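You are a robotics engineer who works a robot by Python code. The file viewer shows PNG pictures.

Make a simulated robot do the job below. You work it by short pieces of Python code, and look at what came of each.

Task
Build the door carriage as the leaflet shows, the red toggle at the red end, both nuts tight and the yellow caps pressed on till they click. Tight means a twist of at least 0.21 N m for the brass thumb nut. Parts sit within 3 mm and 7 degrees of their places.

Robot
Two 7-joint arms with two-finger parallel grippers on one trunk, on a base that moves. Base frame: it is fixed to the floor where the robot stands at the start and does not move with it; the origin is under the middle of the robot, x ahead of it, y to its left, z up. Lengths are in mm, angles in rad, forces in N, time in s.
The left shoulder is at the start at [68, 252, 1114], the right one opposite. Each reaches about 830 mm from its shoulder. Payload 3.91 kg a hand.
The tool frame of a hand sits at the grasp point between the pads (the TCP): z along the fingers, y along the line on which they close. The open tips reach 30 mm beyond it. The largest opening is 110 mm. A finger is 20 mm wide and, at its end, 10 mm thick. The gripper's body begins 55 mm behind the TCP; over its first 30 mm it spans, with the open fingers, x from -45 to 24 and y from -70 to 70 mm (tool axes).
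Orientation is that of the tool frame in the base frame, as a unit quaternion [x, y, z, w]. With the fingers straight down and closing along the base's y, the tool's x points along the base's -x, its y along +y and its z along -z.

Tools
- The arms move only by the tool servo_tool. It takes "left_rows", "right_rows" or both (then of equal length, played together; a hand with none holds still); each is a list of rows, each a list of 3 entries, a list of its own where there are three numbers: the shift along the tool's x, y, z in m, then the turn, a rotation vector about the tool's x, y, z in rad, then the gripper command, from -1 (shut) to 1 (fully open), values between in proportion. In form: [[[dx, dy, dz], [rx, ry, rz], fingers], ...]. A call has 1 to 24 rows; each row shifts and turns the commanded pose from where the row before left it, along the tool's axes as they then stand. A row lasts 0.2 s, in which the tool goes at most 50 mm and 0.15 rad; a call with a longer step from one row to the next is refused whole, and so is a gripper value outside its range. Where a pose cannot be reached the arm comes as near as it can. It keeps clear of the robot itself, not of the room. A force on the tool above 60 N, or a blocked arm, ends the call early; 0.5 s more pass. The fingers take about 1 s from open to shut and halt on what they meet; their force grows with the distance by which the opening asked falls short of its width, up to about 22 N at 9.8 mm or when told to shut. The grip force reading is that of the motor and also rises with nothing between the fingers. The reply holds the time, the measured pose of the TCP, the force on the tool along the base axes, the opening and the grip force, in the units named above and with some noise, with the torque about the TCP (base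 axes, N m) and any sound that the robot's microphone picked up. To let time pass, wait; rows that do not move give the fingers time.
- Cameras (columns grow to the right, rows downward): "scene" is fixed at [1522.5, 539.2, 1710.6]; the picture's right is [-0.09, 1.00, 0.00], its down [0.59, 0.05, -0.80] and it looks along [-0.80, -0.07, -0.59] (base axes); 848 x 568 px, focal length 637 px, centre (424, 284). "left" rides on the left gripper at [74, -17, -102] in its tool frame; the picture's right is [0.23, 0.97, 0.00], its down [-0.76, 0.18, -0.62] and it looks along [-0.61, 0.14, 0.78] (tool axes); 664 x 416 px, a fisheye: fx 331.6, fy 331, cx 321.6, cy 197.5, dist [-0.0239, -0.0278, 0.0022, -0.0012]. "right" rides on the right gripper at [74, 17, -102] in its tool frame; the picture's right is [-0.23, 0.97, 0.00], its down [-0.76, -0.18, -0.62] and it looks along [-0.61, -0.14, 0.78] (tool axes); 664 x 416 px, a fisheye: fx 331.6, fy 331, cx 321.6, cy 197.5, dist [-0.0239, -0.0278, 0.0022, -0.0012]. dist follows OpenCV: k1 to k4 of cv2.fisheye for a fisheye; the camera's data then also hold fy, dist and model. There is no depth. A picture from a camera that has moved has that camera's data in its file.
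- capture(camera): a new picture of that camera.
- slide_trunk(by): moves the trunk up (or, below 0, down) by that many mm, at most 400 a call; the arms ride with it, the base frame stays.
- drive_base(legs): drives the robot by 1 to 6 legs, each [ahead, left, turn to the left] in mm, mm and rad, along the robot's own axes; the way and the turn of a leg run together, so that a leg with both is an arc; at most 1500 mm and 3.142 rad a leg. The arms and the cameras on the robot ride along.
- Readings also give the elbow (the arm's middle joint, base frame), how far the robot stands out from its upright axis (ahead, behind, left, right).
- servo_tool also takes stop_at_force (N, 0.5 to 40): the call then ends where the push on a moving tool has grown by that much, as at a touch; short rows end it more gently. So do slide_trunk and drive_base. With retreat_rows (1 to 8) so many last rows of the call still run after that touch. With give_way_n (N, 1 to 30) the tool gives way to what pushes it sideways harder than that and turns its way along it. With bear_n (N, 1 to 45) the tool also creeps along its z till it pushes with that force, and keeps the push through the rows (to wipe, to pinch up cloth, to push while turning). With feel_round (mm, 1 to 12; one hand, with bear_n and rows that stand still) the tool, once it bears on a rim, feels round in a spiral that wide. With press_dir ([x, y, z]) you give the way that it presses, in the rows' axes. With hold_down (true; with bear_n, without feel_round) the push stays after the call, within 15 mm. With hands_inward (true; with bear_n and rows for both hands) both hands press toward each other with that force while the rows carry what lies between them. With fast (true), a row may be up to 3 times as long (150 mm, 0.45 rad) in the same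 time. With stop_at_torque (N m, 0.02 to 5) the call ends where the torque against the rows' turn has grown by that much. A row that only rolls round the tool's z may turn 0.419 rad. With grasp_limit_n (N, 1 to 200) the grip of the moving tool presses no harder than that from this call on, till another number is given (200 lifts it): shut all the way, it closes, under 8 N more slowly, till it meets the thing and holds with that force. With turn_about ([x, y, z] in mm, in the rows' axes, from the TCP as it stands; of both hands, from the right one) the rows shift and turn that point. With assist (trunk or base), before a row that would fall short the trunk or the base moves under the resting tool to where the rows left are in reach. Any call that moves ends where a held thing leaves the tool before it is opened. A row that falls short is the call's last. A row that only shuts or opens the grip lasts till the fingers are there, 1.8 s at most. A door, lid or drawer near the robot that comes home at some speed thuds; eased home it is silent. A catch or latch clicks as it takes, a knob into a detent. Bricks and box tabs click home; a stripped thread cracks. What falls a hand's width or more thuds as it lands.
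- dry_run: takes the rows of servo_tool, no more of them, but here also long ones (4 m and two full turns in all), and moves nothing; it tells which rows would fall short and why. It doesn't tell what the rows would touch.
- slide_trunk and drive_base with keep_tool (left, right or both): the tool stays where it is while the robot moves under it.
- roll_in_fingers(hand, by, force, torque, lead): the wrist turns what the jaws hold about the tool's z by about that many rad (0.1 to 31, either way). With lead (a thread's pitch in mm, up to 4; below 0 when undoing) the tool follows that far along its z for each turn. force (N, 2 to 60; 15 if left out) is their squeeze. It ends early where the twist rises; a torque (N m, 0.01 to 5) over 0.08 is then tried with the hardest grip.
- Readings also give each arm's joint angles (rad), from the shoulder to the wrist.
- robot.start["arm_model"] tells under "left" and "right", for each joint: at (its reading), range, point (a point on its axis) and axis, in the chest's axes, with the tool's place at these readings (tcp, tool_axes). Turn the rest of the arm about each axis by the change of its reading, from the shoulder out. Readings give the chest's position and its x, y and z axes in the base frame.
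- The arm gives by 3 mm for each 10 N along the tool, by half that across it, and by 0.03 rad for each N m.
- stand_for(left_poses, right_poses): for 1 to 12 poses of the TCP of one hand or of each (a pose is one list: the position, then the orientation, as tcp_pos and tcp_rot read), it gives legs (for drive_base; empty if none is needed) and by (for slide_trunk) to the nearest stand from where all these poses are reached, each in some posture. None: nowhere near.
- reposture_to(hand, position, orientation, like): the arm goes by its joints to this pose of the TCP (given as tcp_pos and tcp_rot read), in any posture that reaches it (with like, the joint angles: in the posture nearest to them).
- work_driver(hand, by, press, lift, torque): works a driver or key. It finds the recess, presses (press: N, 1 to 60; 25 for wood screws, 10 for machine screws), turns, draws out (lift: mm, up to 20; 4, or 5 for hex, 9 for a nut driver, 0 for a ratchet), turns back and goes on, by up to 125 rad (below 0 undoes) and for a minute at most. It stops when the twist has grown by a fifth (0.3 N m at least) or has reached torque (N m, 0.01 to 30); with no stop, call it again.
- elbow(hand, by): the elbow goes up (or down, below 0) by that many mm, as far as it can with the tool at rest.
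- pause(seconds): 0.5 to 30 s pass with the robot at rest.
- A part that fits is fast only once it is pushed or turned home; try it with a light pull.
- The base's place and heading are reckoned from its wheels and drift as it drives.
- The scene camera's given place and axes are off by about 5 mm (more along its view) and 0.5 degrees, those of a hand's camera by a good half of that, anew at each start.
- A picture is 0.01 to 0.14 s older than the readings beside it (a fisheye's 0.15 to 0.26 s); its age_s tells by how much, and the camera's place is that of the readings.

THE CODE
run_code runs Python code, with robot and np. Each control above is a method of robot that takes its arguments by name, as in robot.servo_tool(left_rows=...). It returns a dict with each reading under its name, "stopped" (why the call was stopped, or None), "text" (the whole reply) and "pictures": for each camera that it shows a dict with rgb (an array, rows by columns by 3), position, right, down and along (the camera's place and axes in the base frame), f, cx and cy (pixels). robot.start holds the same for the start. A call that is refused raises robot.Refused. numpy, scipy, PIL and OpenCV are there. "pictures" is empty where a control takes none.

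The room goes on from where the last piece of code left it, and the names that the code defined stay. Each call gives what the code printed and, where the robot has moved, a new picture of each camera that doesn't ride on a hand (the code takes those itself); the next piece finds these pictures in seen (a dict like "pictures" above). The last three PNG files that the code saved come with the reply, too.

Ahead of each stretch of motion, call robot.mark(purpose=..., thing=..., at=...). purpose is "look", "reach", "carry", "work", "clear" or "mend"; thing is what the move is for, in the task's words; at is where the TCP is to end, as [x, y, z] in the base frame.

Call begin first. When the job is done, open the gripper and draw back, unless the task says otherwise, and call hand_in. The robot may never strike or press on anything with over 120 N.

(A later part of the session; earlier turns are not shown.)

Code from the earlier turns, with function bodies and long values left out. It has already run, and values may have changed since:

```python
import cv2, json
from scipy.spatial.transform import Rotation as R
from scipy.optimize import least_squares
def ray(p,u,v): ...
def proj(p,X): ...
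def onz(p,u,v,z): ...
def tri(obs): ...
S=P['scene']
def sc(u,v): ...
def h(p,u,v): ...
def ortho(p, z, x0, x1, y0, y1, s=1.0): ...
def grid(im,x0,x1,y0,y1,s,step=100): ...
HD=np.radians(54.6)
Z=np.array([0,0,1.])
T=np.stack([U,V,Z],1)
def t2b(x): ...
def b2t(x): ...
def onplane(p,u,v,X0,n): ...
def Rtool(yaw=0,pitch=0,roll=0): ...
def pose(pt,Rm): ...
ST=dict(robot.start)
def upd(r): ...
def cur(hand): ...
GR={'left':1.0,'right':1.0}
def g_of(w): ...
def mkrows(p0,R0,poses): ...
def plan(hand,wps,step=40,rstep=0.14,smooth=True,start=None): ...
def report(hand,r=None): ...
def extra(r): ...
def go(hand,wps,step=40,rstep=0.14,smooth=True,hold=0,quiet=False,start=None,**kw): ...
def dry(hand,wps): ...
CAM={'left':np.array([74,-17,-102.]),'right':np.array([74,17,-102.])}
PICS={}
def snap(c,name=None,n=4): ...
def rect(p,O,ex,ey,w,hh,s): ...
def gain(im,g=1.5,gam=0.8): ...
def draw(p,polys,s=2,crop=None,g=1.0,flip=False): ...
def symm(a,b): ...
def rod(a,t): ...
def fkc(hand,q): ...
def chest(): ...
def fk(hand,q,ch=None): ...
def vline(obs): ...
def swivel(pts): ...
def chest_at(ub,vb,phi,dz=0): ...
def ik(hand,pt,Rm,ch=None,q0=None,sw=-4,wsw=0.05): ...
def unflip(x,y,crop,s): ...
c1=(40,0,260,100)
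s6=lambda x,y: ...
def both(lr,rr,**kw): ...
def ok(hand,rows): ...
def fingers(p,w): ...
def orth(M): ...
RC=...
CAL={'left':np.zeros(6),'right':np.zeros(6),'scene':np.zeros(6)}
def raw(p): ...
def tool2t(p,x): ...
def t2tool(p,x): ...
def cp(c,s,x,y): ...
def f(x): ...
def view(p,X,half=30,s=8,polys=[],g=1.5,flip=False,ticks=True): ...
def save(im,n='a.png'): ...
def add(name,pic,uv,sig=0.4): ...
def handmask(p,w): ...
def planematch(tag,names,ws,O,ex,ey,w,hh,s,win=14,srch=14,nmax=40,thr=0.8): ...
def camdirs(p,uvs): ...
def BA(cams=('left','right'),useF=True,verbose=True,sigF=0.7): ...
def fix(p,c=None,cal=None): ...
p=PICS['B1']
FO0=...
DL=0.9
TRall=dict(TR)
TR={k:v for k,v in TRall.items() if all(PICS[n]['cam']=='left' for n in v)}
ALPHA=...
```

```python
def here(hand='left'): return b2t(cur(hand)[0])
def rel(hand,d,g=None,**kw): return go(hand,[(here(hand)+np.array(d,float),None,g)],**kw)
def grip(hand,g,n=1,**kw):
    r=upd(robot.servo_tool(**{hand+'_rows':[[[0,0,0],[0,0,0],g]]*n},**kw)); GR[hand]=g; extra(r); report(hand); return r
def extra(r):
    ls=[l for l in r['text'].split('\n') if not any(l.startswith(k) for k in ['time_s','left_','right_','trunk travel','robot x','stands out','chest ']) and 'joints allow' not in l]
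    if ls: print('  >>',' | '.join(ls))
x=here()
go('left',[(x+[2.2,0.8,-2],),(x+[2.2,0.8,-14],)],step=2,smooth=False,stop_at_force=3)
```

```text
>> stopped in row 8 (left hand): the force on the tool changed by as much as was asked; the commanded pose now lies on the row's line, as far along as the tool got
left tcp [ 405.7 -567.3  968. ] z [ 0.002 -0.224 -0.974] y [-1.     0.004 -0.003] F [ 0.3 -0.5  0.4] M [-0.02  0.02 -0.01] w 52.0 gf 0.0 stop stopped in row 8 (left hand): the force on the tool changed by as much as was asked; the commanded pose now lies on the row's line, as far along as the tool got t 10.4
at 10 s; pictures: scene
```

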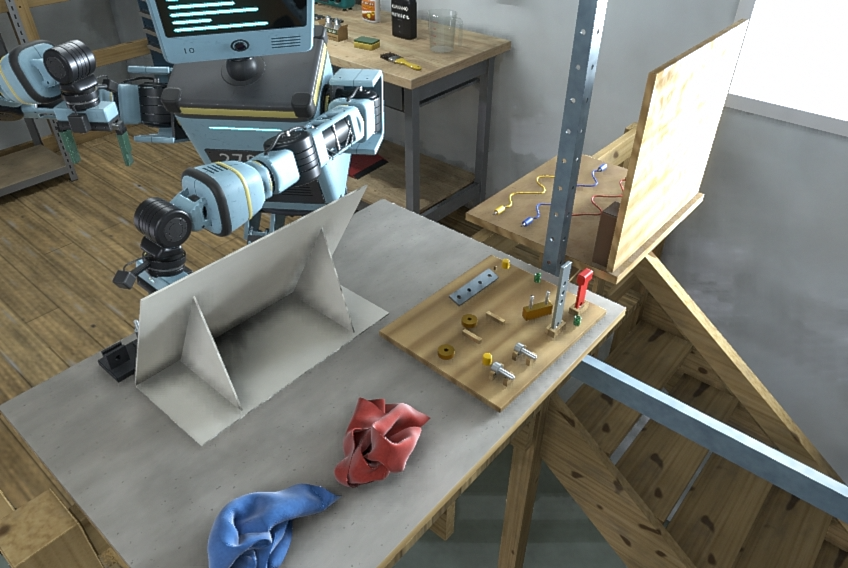

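```python
def shot(c,name,n=4):
    p=fix(snap(c,name,n),c)
    if c!='scene':
        p['w']=ST[c+'_width']; p['q']=np.array(ST[c+'_joint angles']); p['ch']=chest(); pos,Rc=raw(p); Rh=Rc@RC[c].T
        print(name,'camH-read',b2t(pos-Rh@CAM[c]-p['tcp'][0]).round(2),'fk-read',b2t(fk(c,p['q'])[0]-p['tcp'][0]).round(2))
    return p
p=shot('left','B2'); save(draw(p,fingers(p,53.8),s=5,crop=(230,0,430,255),g=1.7))
grip('left',-1)
p=shot('left','B3'); save(draw(p,fingers(p,ST['left_width']+1.8),s=5,crop=(230,0,430,255),g=1.7),'b.png')
```

```text
B2 camH-read [0.78 1.19 0.23] fk-read [ 0.11 -0.21  0.46]
left tcp [ 405.6 -566.6  968.6] z [-0.    -0.223 -0.975] y [-1.     0.004 -0.001] F [-3.3  1.5 -0.3] M [-0.01 -0.02  0.06] w 40.1 gf 22.0 stop None t 11.2
B3 camH-read [ 0.15  0.5  -0.39] fk-read [-0.04 -0.88 -0.76]
at 11 s; pictures: scene, a.png, b.png
```

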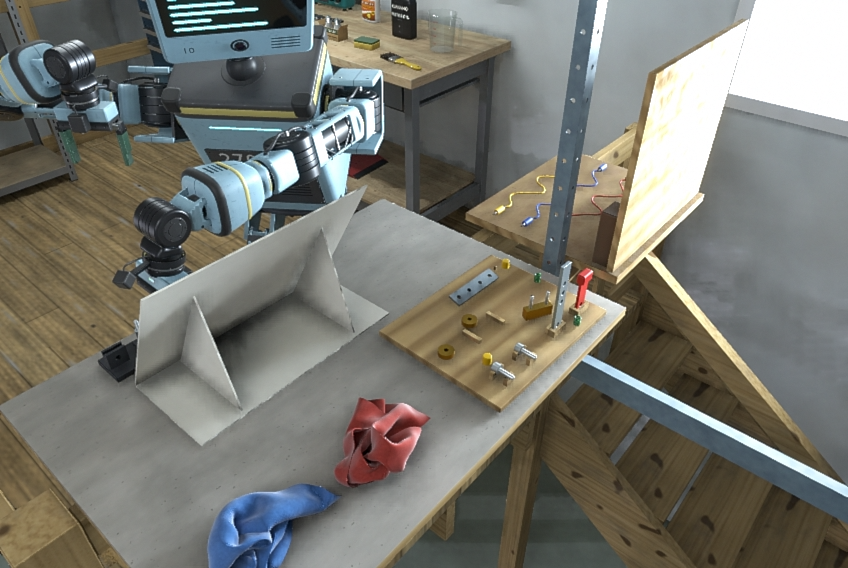

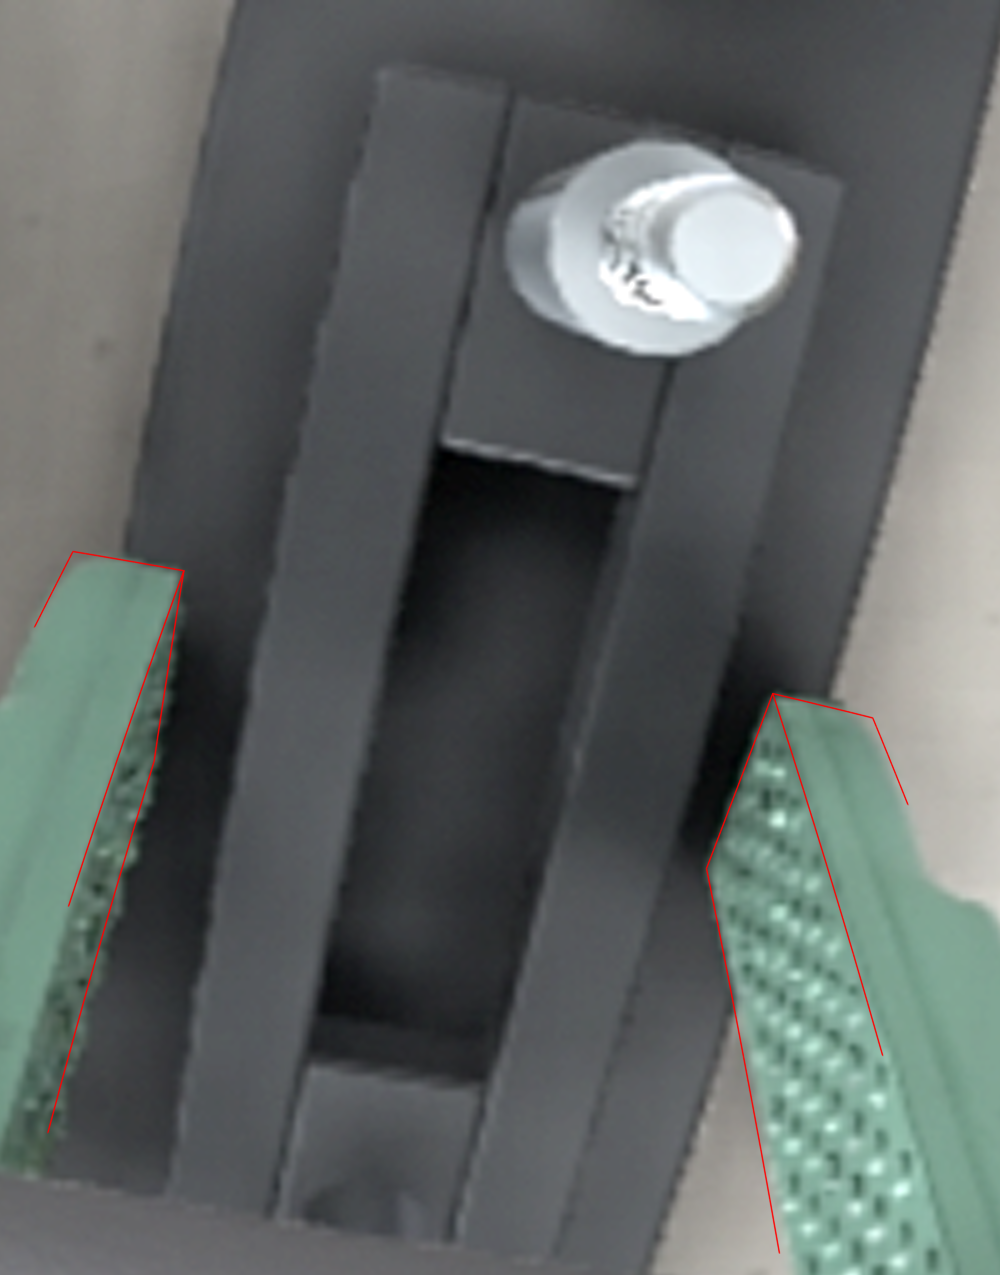

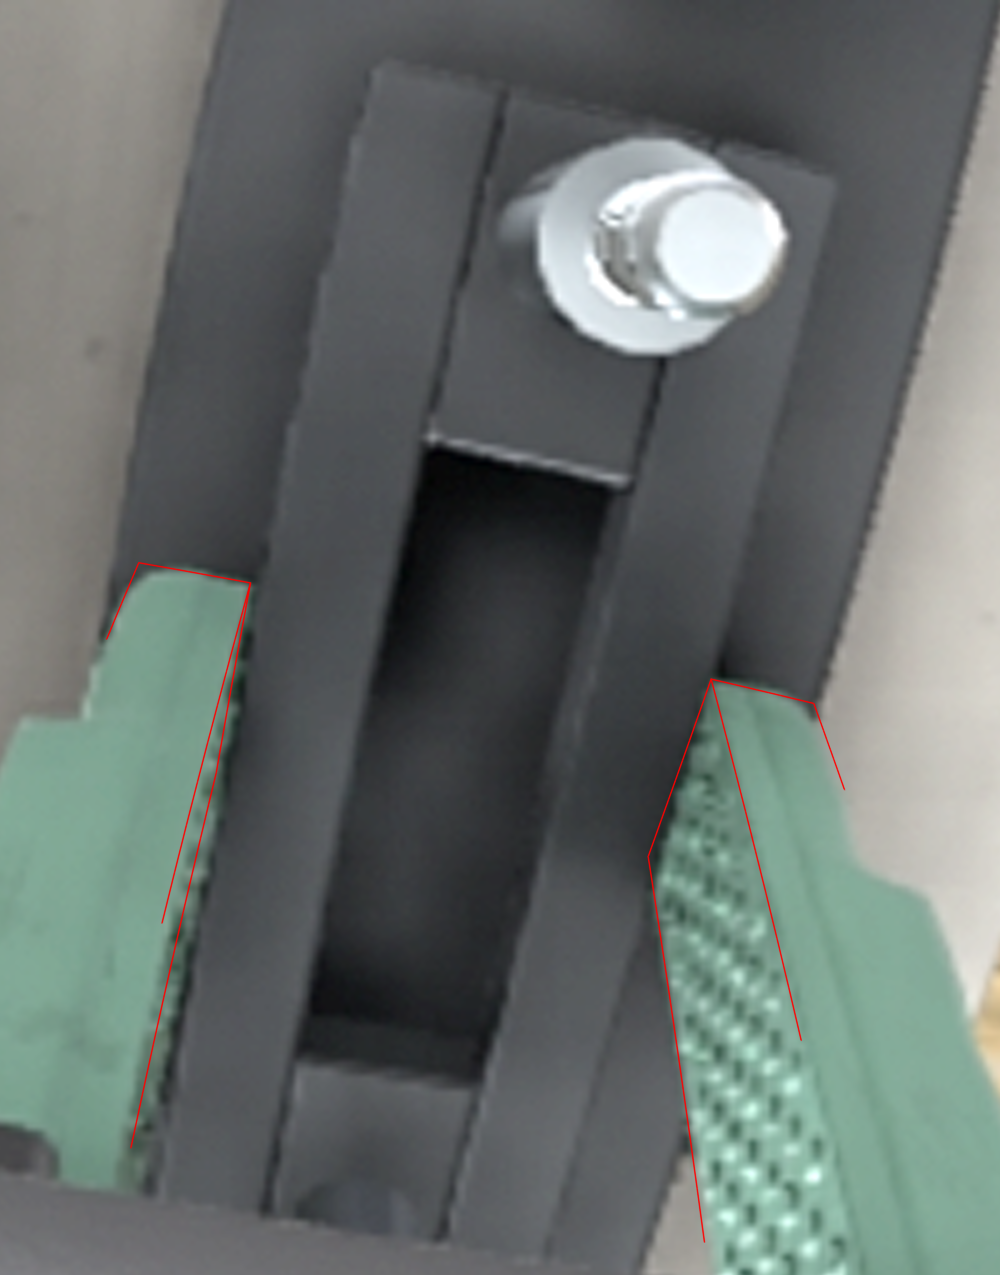

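```python
robot.mark(purpose='carry',thing='carriage base',at=list(t2b([632,-66,968])))
rel('left',[0,0,12],step=3,stop_at_force=18,hold=3)
p=shot('left','B4'); save(draw(p,[],g=1.4))
```

```text
left tcp [ 406.9 -568.8  980.9] z [-0.002 -0.224 -0.975] y [-1.     0.006  0.001] F [  0.3   0.4 -17.1] M [ 0.05 -0.04 -0.01] w 40.1 gf 22.3 stop None t 13.9
B4 camH-read [-1.12  1.7  -1.64] fk-read [-0.68  0.96 -0.15]
at 14 s; pictures: scene, a.png
```

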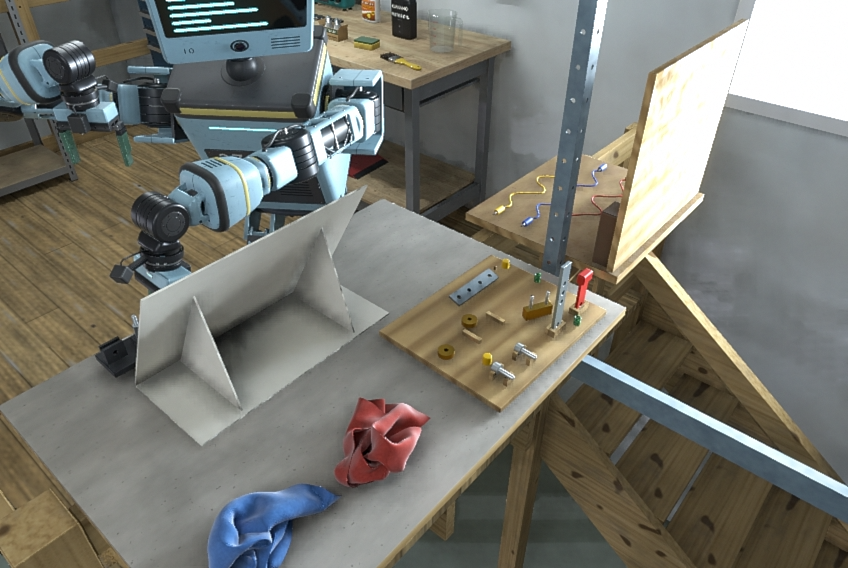

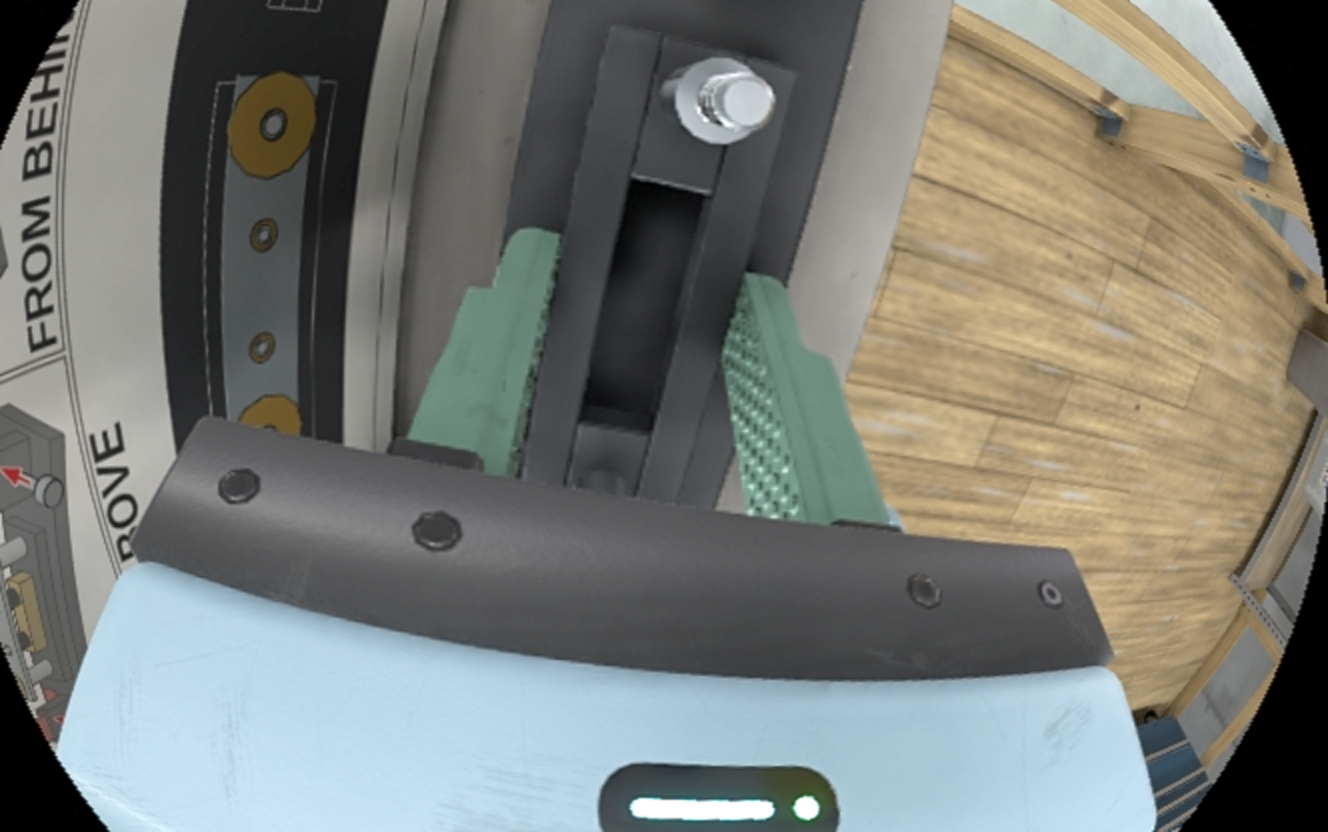

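```python
print(b2t(tri([h(PICS['L0'],1196,243),h(PICS['L1'],1161,435)])[0]),[b2t(onz(*h(PICS[n],*uv),938)) for n,uv in [('L0',(1196,243)),('L1',(1161,435))]])
wps=[([408,-500,998],),([422,-270,1022],),([446,-120,1028],),([500,-82,1016],),([628,-66,982],)]
rows=plan('left',wps,step=28); print(len(rows))
if ok('left',rows):
    go('left',wps,step=28)
    p=shot('left','B5'); save(draw(p,[],g=1.2)); print(ST['left_joint angles'],b2t(ST['left_elbow']))
```

```text
[699.51   20.713 935.552] [array([700.448,  19.694, 938.   ]), array([692.975,  17.331, 938.   ])]
24
left tcp [627.4 -65.5 980.7] z [-0.001 -0.226 -0.974] y [-1.     0.004  0.001] F [  0.4  -0.2 -16.3] M [ 0.08 -0.01 -0.03] w 40.1 gf 22.3 stop None t 20.0
B5 camH-read [-1.3  -1.14 -1.33] fk-read [-1.27  0.35 -0.05]
[2.424, 1.599, -1.754, 1.988, -1.461, 1.508, -0.225] [ 528.033  265.823 1115.   ]
at 20 s; pictures: scene, a.png
```

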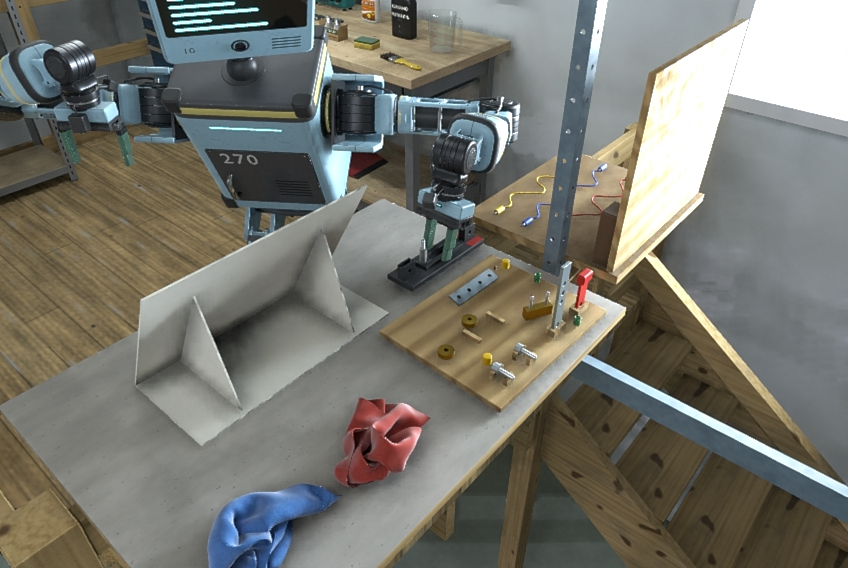

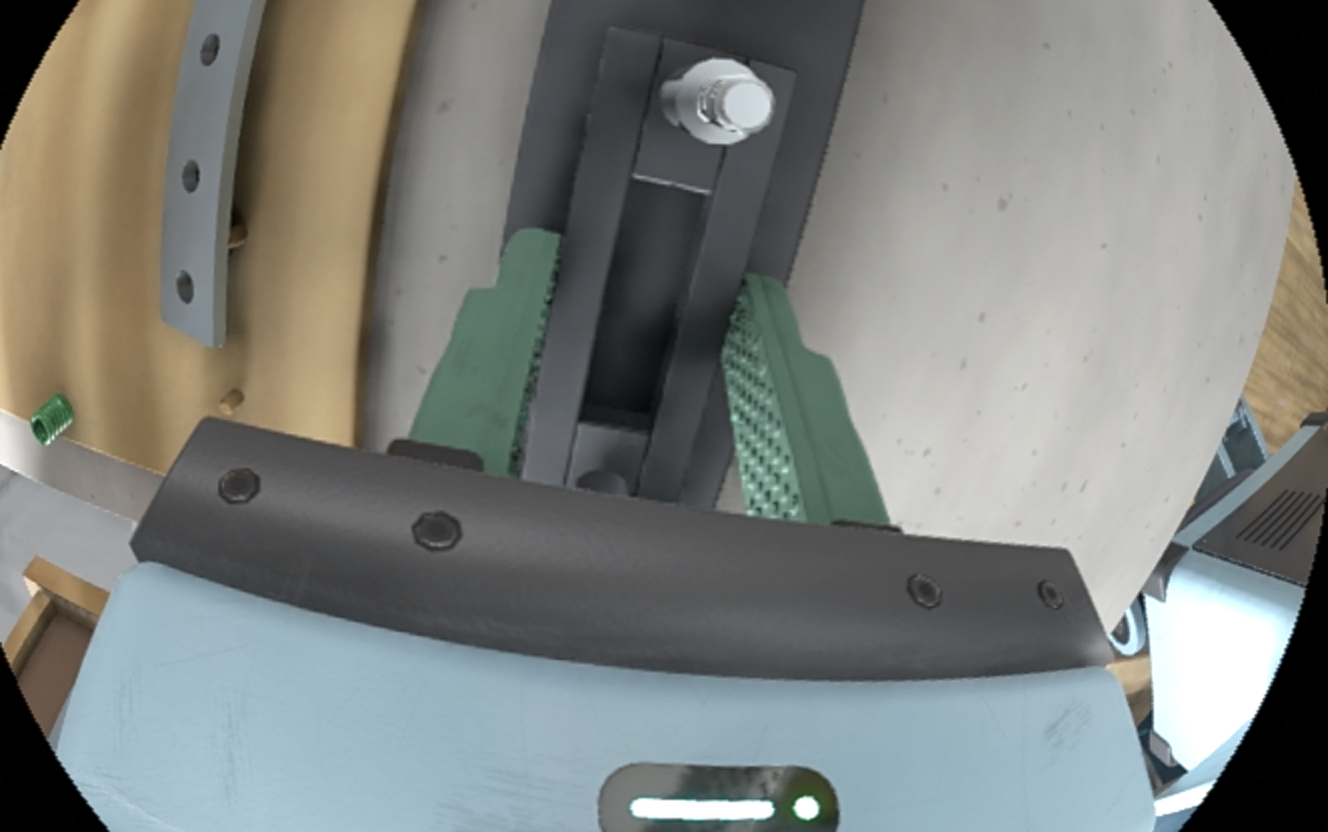

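```python
p=PICS['B5']
print('board edge',[b2t(onz(*h(p,*uv),927)).round(1) for uv in [(418,0),(385,200),(364,440)]],'table front',[b2t(onz(*h(p,*uv),927)).round(1) for uv in [(1285,230),(1235,410),(1115,628)]])
print('table left',[b2t(onz(*h(PICS['L1'],*uv),927)).round(1) for uv in [(1212,60),(1214,250),(1172,460)]])
go('left',[([632,-75,974],),([632,-75,968.5],)],step=4,smooth=False,hold=3)
```

```text
board edge [array([ 697.9, -131.9,  927. ]), array([697.4, -77.3, 927. ]), array([699.2,  -2.5, 927. ])] table front [array([ 351.2, -172.8,  927. ]), array([345.6, -81.1, 927. ]), array([343.7,  50.5, 927. ])]
table left [array([416.9,  52.4, 927. ]), array([549.4,  52.9, 927. ]), array([740.7,  50.8, 927. ])]
left tcp [631.5 -74.7 968.6] z [-0.002 -0.219 -0.976] y [-1.     0.006  0.   ] F [  0.7  -0.7 -16.5] M [0.19 0.04 0.04] w 40.1 gf 21.7 stop None t 21.9
at 22 s; pictures: scene
```

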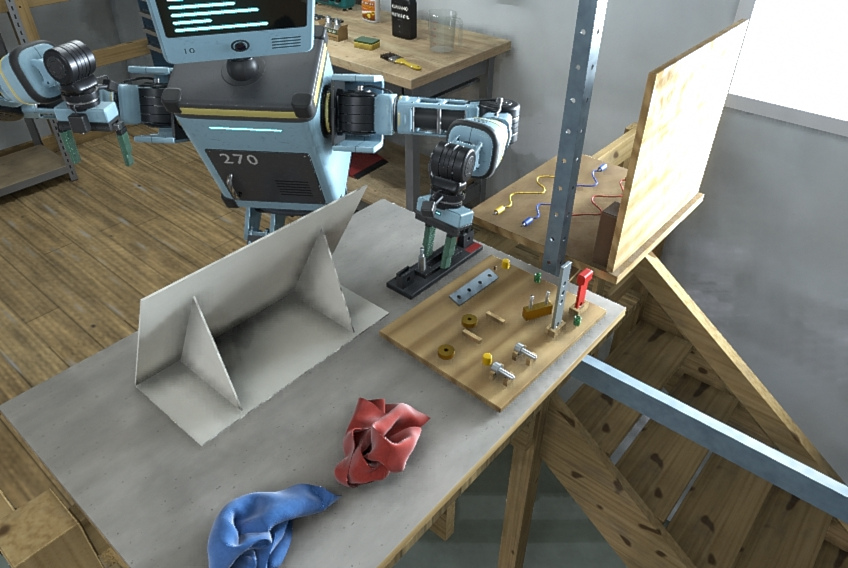

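```python
rel('left',[0,0,-3],step=1,stop_at_force=12,hold=2)
for uv in [(1192,548),(1250,567),(1305,585)]:
    print([onplane(*h(p,*uv),[0,y,0],np.array([0,1.,0])).round() for y in (130,150)])
```

```text
left tcp [631.5 -74.5 968.5] z [-0.001 -0.221 -0.975] y [-1.     0.004 -0.   ] F [ 1.3  0.8 -7.9] M [0.18 0.03 0.05] w 40.1 gf 21.8 stop None t 23.1
[array([ 14., 130., 823.]), array([ 41., 150., 840.])]
[array([ 59., 130., 903.]), array([ 84., 150., 915.])]
[array([ 98., 130., 972.]), array([120., 150., 979.])]
at 23 s; pictures: scene
```

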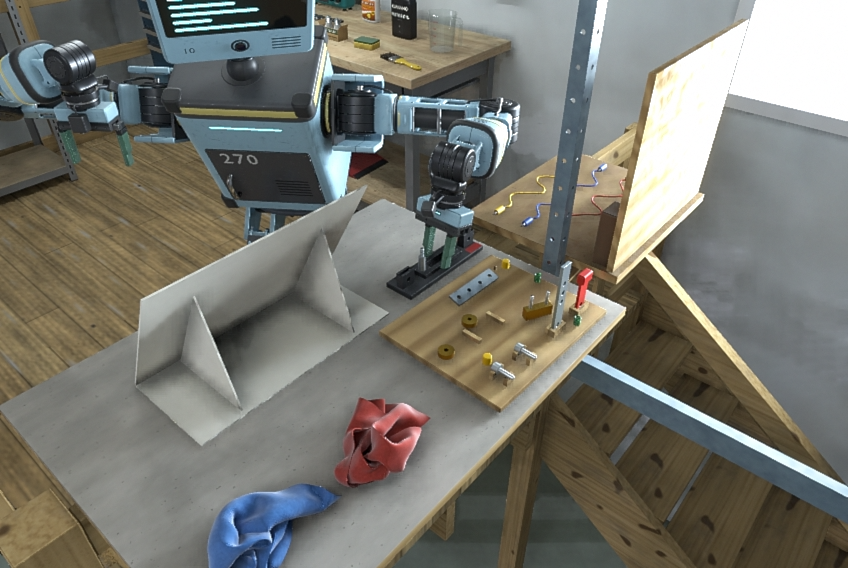

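```python
robot.mark(purpose='clear',thing='carriage base',at=list(t2b([640,-79,1045])))
x=here()
R90=Rtool(90,0)
rows=plan('left',[(x+[0,0,3],None,g_of(54))])
rows+= [[[0,0,0],[0,0,0],g_of(54)]]
GR['left']=g_of(54)
rows+=plan('left',[(x+[0,0,25],None),([640,-79,1045],R90)],step=25)
r=upd(robot.servo_tool(left_rows=rows)); extra(r); report('left')
p=shot('left','W0'); save(draw(p,[],g=1.2))
print(ST['robot x, y, heading'],ST['right_elbow'],ST['stands out'])
x0,y0,h0=ST['robot x, y, heading']; tg=t2b([208,-311,0]); th=HD+np.radians(-12)-h0
d=R.from_euler('z',-(h0+th/2)).apply([tg[0]-x0,tg[1]-y0,0])/(np.sin(th/2)/(th/2)); print(d,th)
```

```text
left tcp [ 639.6  -78.5 1043.4] z [ 0.004 -0.005 -1.   ] y [-1.    -0.    -0.004] F [ 0.2  0.3 -0.1] M [-0.03  0.    0.01] w 53.9 gf 0.2 stop None t 25.3
W0 camH-read [-0.19  0.4   0.42] fk-read [1.11 0.1  0.22]
[3.1, -1.9, -0.001] [225.2, -539.1, 1183.0] [530.0, 298.0, 638.0, 608.0]
[ 350.507 -146.021    0.   ] 0.7445102613495843
at 25 s; pictures: scene, a.png
```

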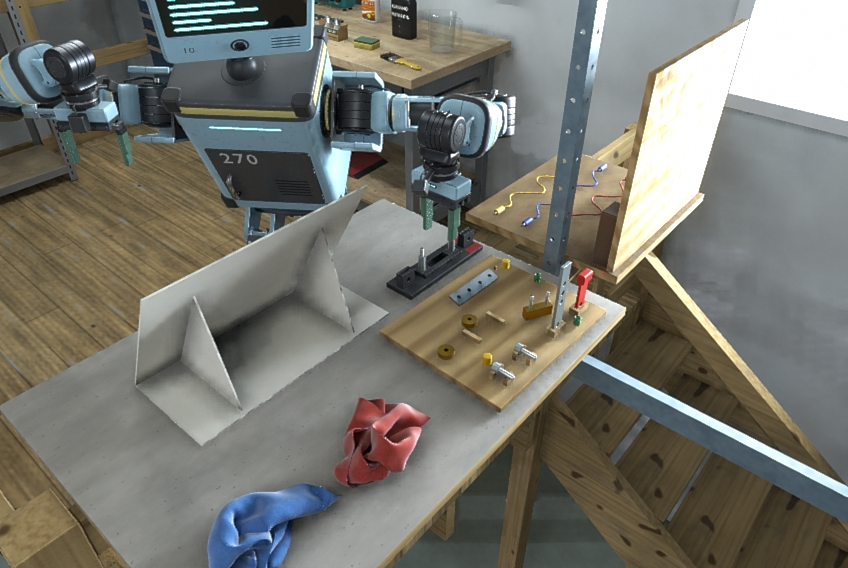

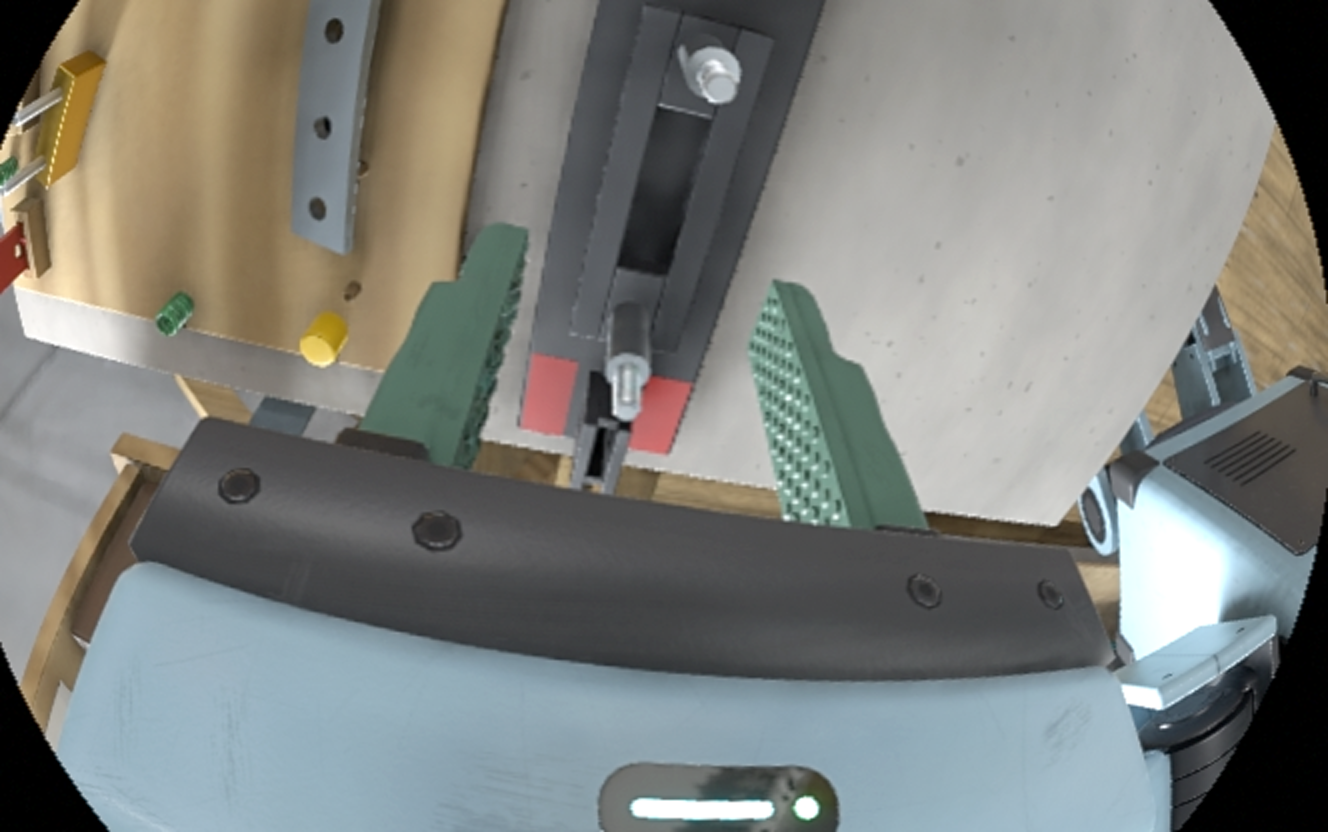

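```python
a,e=tri([h(p,1300,552),(S,929/3,462/3)]); b_,e2=tri([h(p,1163,463),(S,975/3,612/3)]); print(a,e,b_,e2)
c=b_+(a-b_)*(927-b_[2])/(a[2]-b_[2]); print(c, c[0]*.978+c[1]*.208)
print('table front',[b2t(onz(*h(p,*uv),927)).round(1) for uv in [(1272,140),(1180,345),(1059,525)]])
```

```text
[ 122.216  132.89  1033.318] [11.0, 11.0] [ 10.59  132.566 833.071] [9.9, 9.9]
[ 62.95  132.718 927.   ] 89.17026653321857
table front [array([ 349.4, -213.7,  927. ]), array([351.1, -79.8, 927. ]), array([345.4,  59.2, 927. ])]
at 25 s; pictures: none, as the robot has not moved
```

```python
robot.mark(purpose='reach',thing='brass block',at=list(t2b([865,-85,985])))
r=upd(robot.drive_base(legs=[[float(d[0]),float(d[1]),float(th)]],keep_tool='left')); extra(r); report('left'); report('right')
print(b2t([*ST['robot x, y, heading'][:2],0]),np.degrees(ST['robot x, y, heading'][2]-HD),ST['left_joint angles'],b2t(ST['left_elbow']),ST['chest position'])
p=shot('left','W1'); save(draw(p,[],g=1.2))
```

```text
left tcp [ 645.3  -82.5 1042.8] z [ 0.003 -0.003 -1.   ] y [-1.     0.002 -0.003] F [ 0.2 -0.6 -0.9] M [-0.02  0.01 -0.05] w 53.9 gf 0.0 stop None t 33.5
right tcp [ 470.7 -643.1 1111.5] z [-0.002  0.001 -1.   ] y [0.213 0.977 0.001] F [-0.5  0.2  0.1] M [ 0.01 -0.01  0.02] w 110.2 gf 0.0 stop None t 33.5
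[ 211.37  -306.403    0.   ] -12.430306278371411 [2.557, 1.23, -1.696, 2.238, -1.239, 1.726, -0.335] [ 520.183  192.28  1174.2  ] [411.2, 28.8, 1123.3]
W1 camH-read [ 0.28 -0.23  0.05] fk-read [-0.06 -0.44  1.22]
at 33 s; pictures: scene, a.png
```

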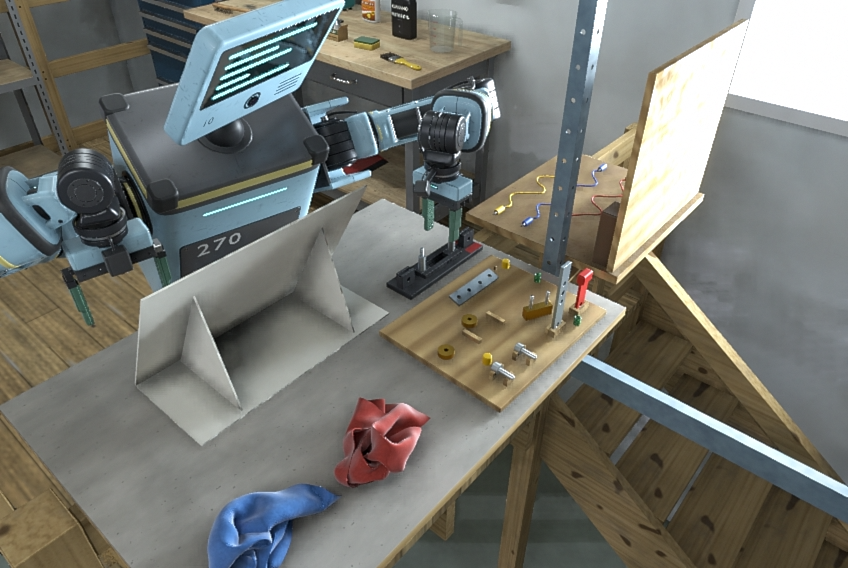

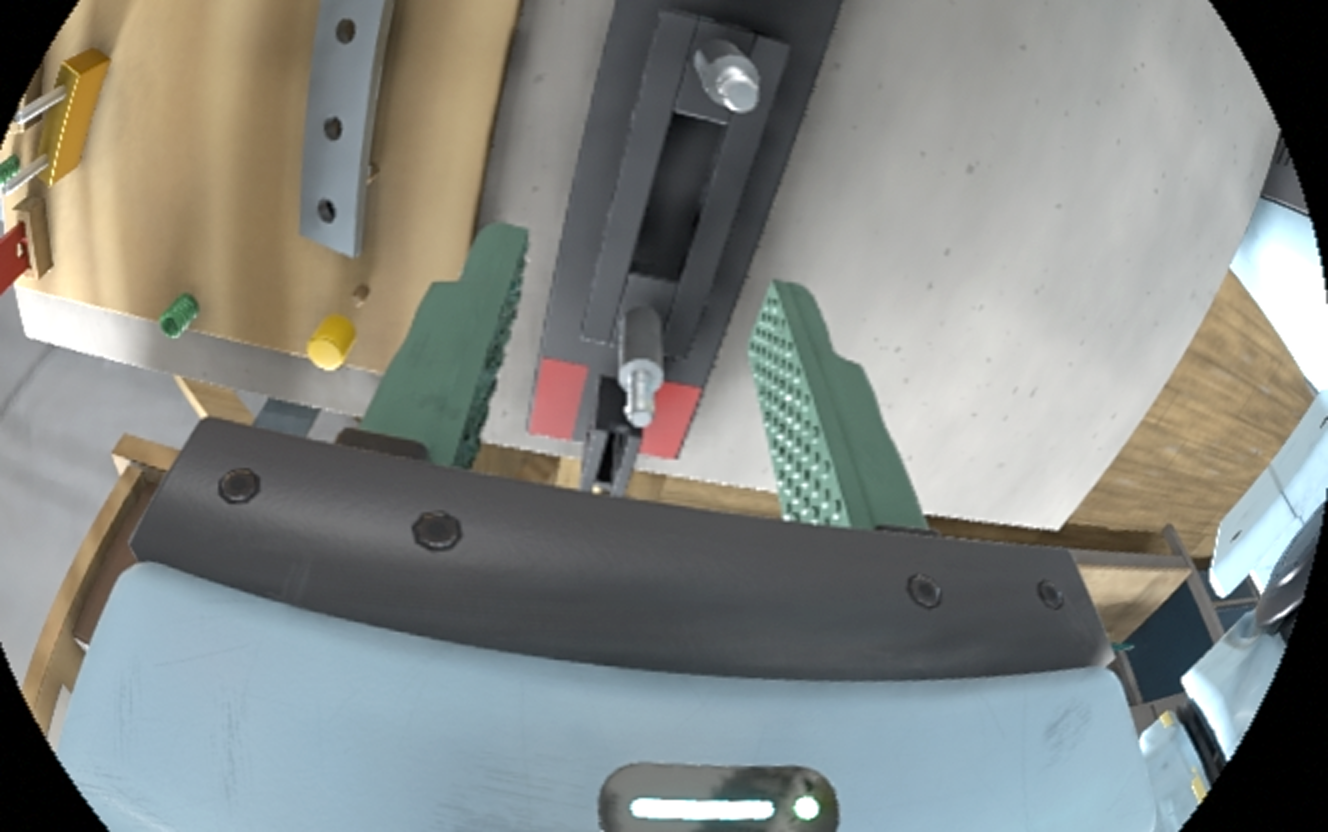

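```python
for i in range(4):
    r=upd(robot.pause(seconds=0.5)); q=robot.capture(camera='left')['pictures']['left']; pos,Rc=raw(q); Rh=Rc@RC['left'].T
    g0=cv2.cvtColor(PICS['W1']['rgb'],cv2.COLOR_RGB2GRAY).astype(np.float32)[0:200,270:370]; g1=cv2.cvtColor(q['rgb'],cv2.COLOR_RGB2GRAY).astype(np.float32)[0:200,270:370]
    print(here().round(2),b2t(pos-Rh@CAM['left']).round(2),b2t(fk('left',ST['left_joint angles'])[0]).round(2),b2t(cur('left')[1][:,2]),b2t(Rh[:,2]),ST['chest position'],np.round(cv2.phaseCorrelate(g0,g1)[0],2),ST['left_force'])
p=PICS['W1']
save(draw(p,[],s=5,crop=(250,0,430,255),g=1.5))
```

```text
[ 645.37  -82.62 1042.8 ] [ 645.61  -82.97 1042.87] [ 645.28  -83.19 1044.08] [ 0.003 -0.003 -1.   ] [ 0.004 -0.002 -1.   ] [411.4, 28.7, 1123.3] [-0.19 -0.62] [0.2, -0.5, 1.0]
[ 645.43  -82.7  1042.8 ] [ 645.62  -82.97 1042.87] [ 645.27  -83.19 1044.08] [ 0.003 -0.003 -1.   ] [ 0.004 -0.002 -1.   ] [411.4, 28.7, 1123.3] [-0.03 -0.4 ] [1.3, 0.2, -0.4]
[ 645.43  -82.7  1042.8 ] [ 645.62  -82.97 1042.87] [ 645.27  -83.19 1044.08] [ 0.003 -0.003 -1.   ] [ 0.004 -0.002 -1.   ] [411.4, 28.7, 1123.3] [-0.04 -0.38] [0.9, -0.1, 0.5]
[ 645.43  -82.7  1042.8 ] [ 645.62  -82.97 1042.87] [ 645.27  -83.19 1044.08] [ 0.003 -0.003 -1.   ] [ 0.004 -0.002 -1.   ] [411.4, 28.7, 1123.3] [-0.06 -0.35] [-0.3, 0.9, 0.1]
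at 36 s; pictures: scene, a.png
```

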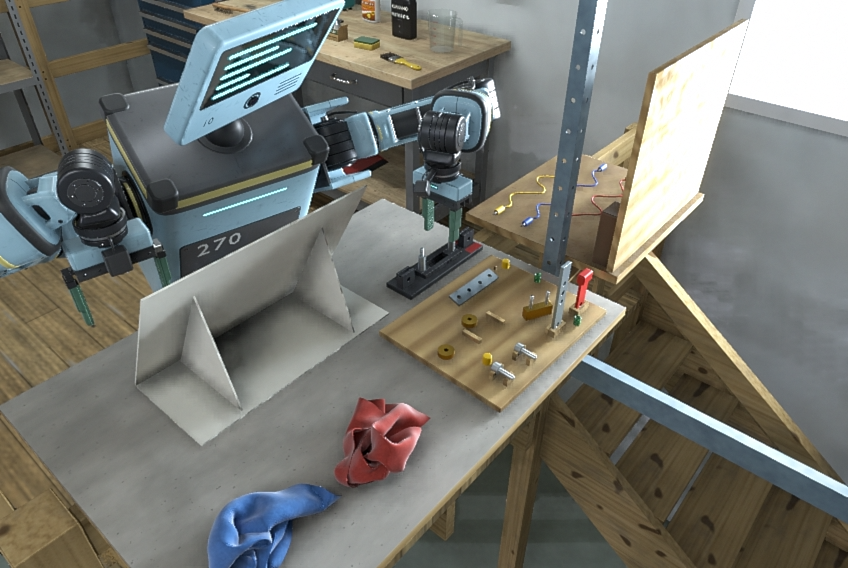

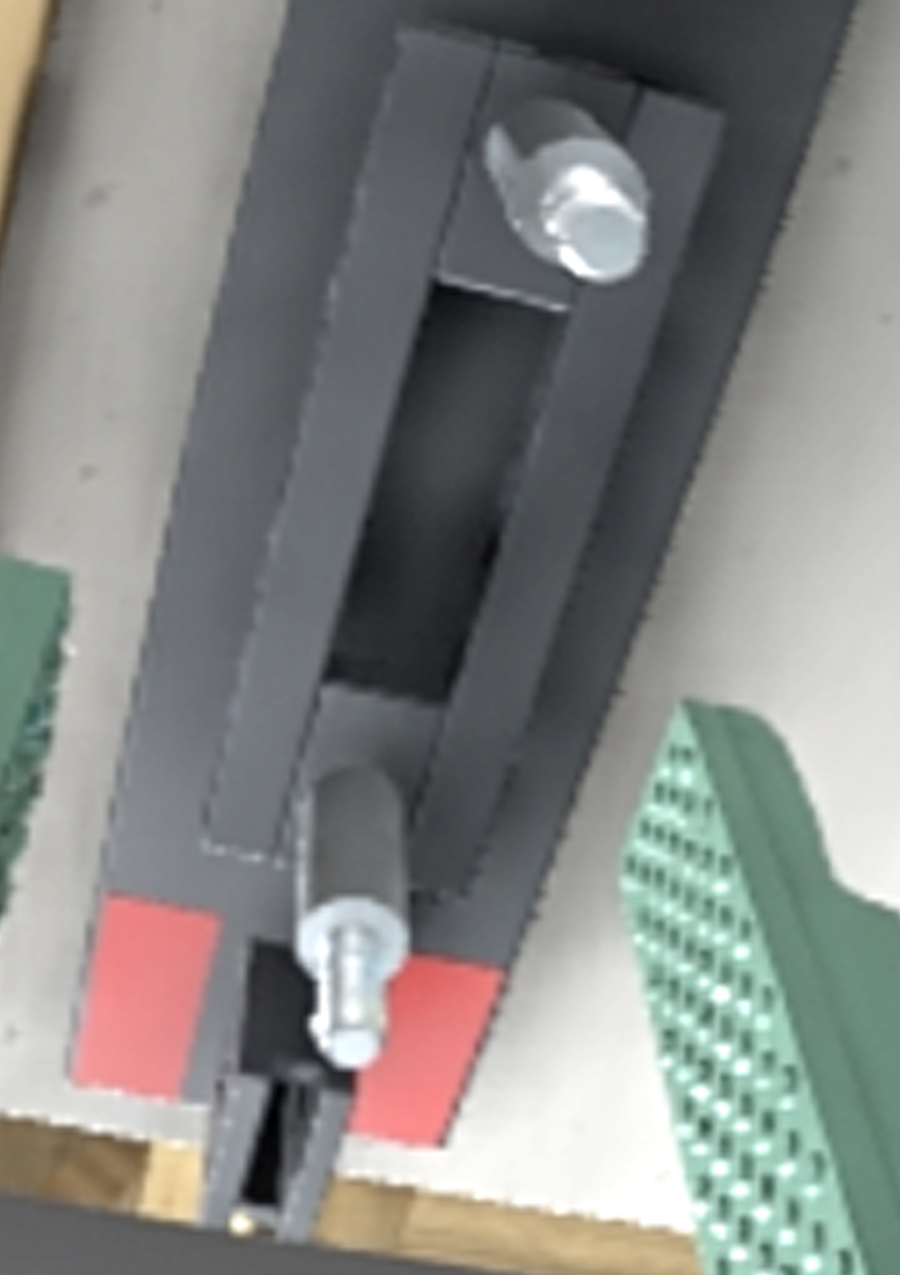

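```python
M0=dict(pw=33,pl=118,rw=20.3,rl=60,rh=9,gw=8.5,pk=29,r0=77,r1=117.5,a0=14,a1=32,sb=47,ch=38,sh=55,cb=96,cw=8,cl=17,cH=36,hh=18)
def mpts(m):
    g=type('o',(),m); d={}
    for sa,A in((1,'r'),(-1,'f')):
        for sb_,B in((1,'R'),(-1,'G')):
            d['pl'+A+B]=[sa*g.pw,sb_*g.pl,0]; d['rail'+A+B]=[sa*g.rw,sb_*g.rl,g.rh]; d['gr'+A+B]=[sa*g.gw,sb_*g.rl,g.rh]; d['pk'+A+B]=[sa*g.gw,sb_*g.pk,g.rh]
            d['cto'+A+B]=[sa*g.cw,sb_*(g.cb+g.cl),g.cH]; d['cti'+A+B]=[sa*g.cw,sb_*(g.cb-g.cl),g.cH]; d['cbi'+A+B]=[sa*g.cw,sb_*(g.cb-g.cl),0]; d['cbo'+A+B]=[sa*g.cw,sb_*(g.cb+g.cl),0]; d['hole'+A+B]=[sa*g.cw,sb_*g.cb,g.hh]
        d[A+'EO']=[sa*g.a1,g.r1,.2]; d[A+'EI']=[sa*g.a0,g.r1,.2]; d[A+'MO']=[sa*g.a1,g.r0,.2]; d[A+'MI']=[sa*g.a0,g.r0,.2]
    for sb_,B in((1,'R'),(-1,'G')): d['st'+B]=[0,sb_*g.sb,g.sh]; d['co'+B]=[0,sb_*g.sb,g.ch]
    return {k:np.array(v,float) for k,v in d.items()}
OB={}; INST={}
def obs(pic,inst,o,s,**kw):
    INST[pic]=inst
    for k,uv in kw.items(): OB.setdefault(pic,{})[k]=cp(o,s,*uv)
obs('W1',1,(250,0),5,railrG=(399,28),railfG=(724,112),railrR=(200,845),grrG=(498,47),grfG=(641,87),pkrG=(437,272),pkfG=(571,307),pkrR=(321,684),pkfR=(444,709),stG=(603,236),coG=(583,205),stR=(351,1044),coR=(352,937),rMO=(104,892),rMI=(222,915),rEI=(181,1098),rEO=(73,1082),fMO=(505,969),fEO=(444,1147))
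obs('B2',0,(230,0),5,railrG=(380,68),railfG=(843,182),grrG=(513,92),grfG=(728,150),pkrG=(440,439),pkfG=(638,484),pkrR=(306,1065),pkfR=(486,1091),stG=(728,249),coG=(660,247))
obs('B1',0,(230,0),5,railrG=(343,88),railfG=(779,178),grrG=(468,102),grfG=(666,148),pkrG=(400,425),pkfG=(586,465),pkrR=(280,1008),pkfR=(450,1032),stG=(630,244),coG=(587,246))
obs('B0',0,(230,0),5,railrR=(187,843),railfR=(470,888),railfG=(668,30),stR=(340,938),coR=(345,868),coG=(524,45),pkrG=(400,203),pkfG=(531,228),pkrR=(311,639),pkfR=(438,661),rEO=(64,1158),rEI=(182,1174),rMI=(214,941),rMO=(91,922),fEI=(354,1205),fEO=(473,1221),fMO=(525,995),fMI=(401,976))
for n in ['L0','L1']:
    INST[n]=0; OB[n]={k:TRall[k][n][0] for k in ['rEO','rEI','rMI','rMO','fEO','fEI','fMI','fMO'] if n in TRall[k]}
INST['lf0']=0; OB['lf0']={k:np.array(unflip(*uv,c1,7)) for k,uv in dict(stG=(947,281),coG=(917,388),stR=(279,561),coR=(277,657),railfG=(993,578),plfG=(1295,505),pkrG=(735,562),pkfG=(790,630),ctofG=(1258,281),ctifG=(1097,380),cbifG=(1055,517),holefG=(1162,400),ctorG=(1205,224),ctirG=(1040,318)).items()}
BP={0:np.array([406,-571,936.5,0]),1:np.array([631.5,-79,936.5,0])}
M=dict(M0); DP={}; INTR=np.zeros(3)
def w2t(x,inst=1,bp=None):
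    bp=BP[inst] if bp is None else bp; return np.asarray(x,float)@rod(Z,bp[3]).T+bp[:3]
def t2w(x,inst=1):
    bp=BP[inst]; return (np.asarray(x,float)-bp[:3])@rod(Z,bp[3])
def fix(p,c=None,cal=None,dp=None):
    if c: p['cam']=c
    c=p['cam']; pos,Rc=raw(p); x=CAL[c] if cal is None else cal
    if dp is not None: p['dp']=dp
    if c=='scene': p['position']=pos+x[:3]; R2=Rc@R.from_rotvec(x[3:]).as_matrix()
    else:
        Rh=Rc@RC[c].T; th=pos-Rh@CAM[c]; th=th+ALPHA*(p['tcp'][0]-th)
        if 'dp' in p: th=th+t2b(p['dp'][:3]); Rh=R.from_rotvec(t2b(p['dp'][3:])).as_matrix()@Rh
        p['H']=(th,Rh); p['position']=th+Rh@(CAM[c]+x[:3]); R2=Rh@RC[c]@R.from_rotvec(x[3:]).as_matrix()
    p['right'],p['down'],p['along']=R2.T
    return p
FO0+= [('B3',1,-1,40.1,cp((230,0),5,251,584)),('B3',1,1,40.1,cp((230,0),5,712,681)),('W1',1,-1,53.9,cp((250,0),5,72,571)),('W1',1,1,53.9,cp((250,0),5,683,697)),('W1',-1,1,53.9,cp((250,0),5,617,868))]
def fitall(verbose=True,sp=1.0,sr=0.003):
    global M,DL
    pn=list(OB); mk=list(M0); ins=sorted(BP); fr=[n for n in {o[0] for o in FO0} if n not in pn]
    def unpack(x):
        i=0; m=dict(zip(mk,x[:len(mk)])); i=len(mk); cal={'left':x[i:i+6],'right':x[i+6:i+12]}; dl=x[i+12]; i+=13
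        bp={k:x[i+4*j:i+4*j+4] for j,k in enumerate(ins)}; i+=4*len(ins)
        return m,cal,dl,bp,{n:x[i+6*j:i+6*j+6] for j,n in enumerate(pn)}
    def f(x,full=False):
        m,cal,dl,bp,dp=unpack(x); P_=mpts(m); res={}
        for n in pn:
            p=fix(PICS[n],cal=cal[PICS[n]['cam']],dp=dp[n]); ks=list(OB[n])
            res[n]=(proj(p,w2t([P_[k] for k in ks],bp=bp[INST[n]])@T.T)-np.array([OB[n][k] for k in ks]))
        for n in fr: fix(PICS[n],cal=cal[PICS[n]['cam']])
        res['F']=np.array([proj(PICS[n],t2b(tool2t(PICS[n],[10*sx,sy*(w/2+dl),30])))-uv for n,sx,sy,w,uv in FO0])
        if full: return res
        return np.concatenate([r_.ravel()/0.5 for r_ in res.values()]+[(x[:len(mk)]-np.array(list(M0.values())))/10]+[cal[c]/[2.5,2.5,2.5,.005,.005,.005] for c in cal]+[dp[n]/[sp,sp,sp,sr,sr,sr] for n in pn])
    x0=np.concatenate([list(M.get(k,M0[k]) for k in mk),CAL['left'],CAL['right'],[DL]]+[BP[k] for k in ins]+[PICS[n].get('dp',np.zeros(6)) for n in pn])
    r=least_squares(f,x0,x_scale='jac',loss='soft_l1',f_scale=2); m,cal,DL,bp,dp=unpack(r.x); M=m; CAL.update(cal); BP.update(bp); res=f(r.x,True)
    for n in PICS: fix(PICS[n])
    sd=unpack(np.sqrt(np.diag(np.linalg.inv(r.jac.T@r.jac)))); k=np.array([1,1,1,1e3,1e3,1e3])
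    if verbose:
        print({a:'%.1f(%.1f)'%(v,sd[0][a]) for a,v in M.items()}); print('DL',round(DL,2),BP)
        for c in cal: print(c,(cal[c]*k).round(2),(sd[1][c]*k).round(2))
        for n in res: print(n,'rms %.2f max %.2f'%(np.sqrt((res[n]**2).mean()),np.abs(res[n]).max()),(dp[n]*k).round(1) if n in dp else '')
    return res
ALPHA=1.0
res=fitall()
```

```text
{'pw': '34.3(0.9)', 'pl': '116.9(1.1)', 'rw': '19.6(0.2)', 'rl': '59.4(0.4)', 'rh': '9.1(0.8)', 'gw': '8.6(0.1)', 'pk': '29.3(0.2)', 'r0': '77.5(0.4)', 'r1': '117.8(0.6)', 'a0': '13.9(0.2)', 'a1': '32.3(0.2)', 'sb': '48.0(0.3)', 'ch': '41.5(0.9)', 'sh': '61.6(0.8)', 'cb': '98.7(0.8)', 'cw': '8.3(0.3)', 'cl': '17.8(0.4)', 'cH': '30.2(0.8)', 'hh': '15.4(1.1)'}
DL 1.13 {0: array([ 406.211, -570.45 ,  938.706,    0.008]), 1: array([634.286, -81.027, 936.299,  -0.012])}
left [-1.59 -0.65 -0.57  0.11  4.57  3.78] [0.46 0.36 0.62 2.69 2.1  1.63]
right [ 0.83 -1.56  0.41 -2.32 -1.84 -1.27] [1.57 1.59 1.83 4.45 4.09 3.8 ]
W1 rms 0.54 max 1.39 [ 0.   0.   0.  -0.5 -0.7  0. ]
B2 rms 0.50 max 1.22 [ 1.1  0.5  0.3 -1.5  2.2  4. ]
B1 rms 0.49 max 1.31 [-0.8 -0.8 -0.2  0.8  0.1  2.6]
B0 rms 0.41 max 0.95 [-0.4  0.4  0.4  0.1 -1.7 -3.5]
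L0 rms 0.45 max 1.02 [ 0.3  0.1 -0.   0.7 -0.6 -0. ]
L1 rms 0.61 max 1.68 [-0.   0.1 -0.3  1.8 -0.6 -2. ]
lf0 rms 0.46 max 1.51 [-0.1 -0.2 -0.1 -0.6 -0.8 -0.3]
F rms 0.32 max 0.80
at 36 s; pictures: none, as the robot has not moved
```

```python
S1=shot('scene','S1',n=12)
save(draw(S1,[],s=6,crop=(380,235,620,400),g=1.1))
save(np.hstack([draw(PICS['W1'],[],s=5,crop=(0,0,220,200),g=1.1)]),'b.png')
save(draw(PICS['L0'],[],s=7,crop=(500,105,640,330),g=1.1),'c.png')
```

```text
at 36 s; pictures: a.png, b.png, c.png
```

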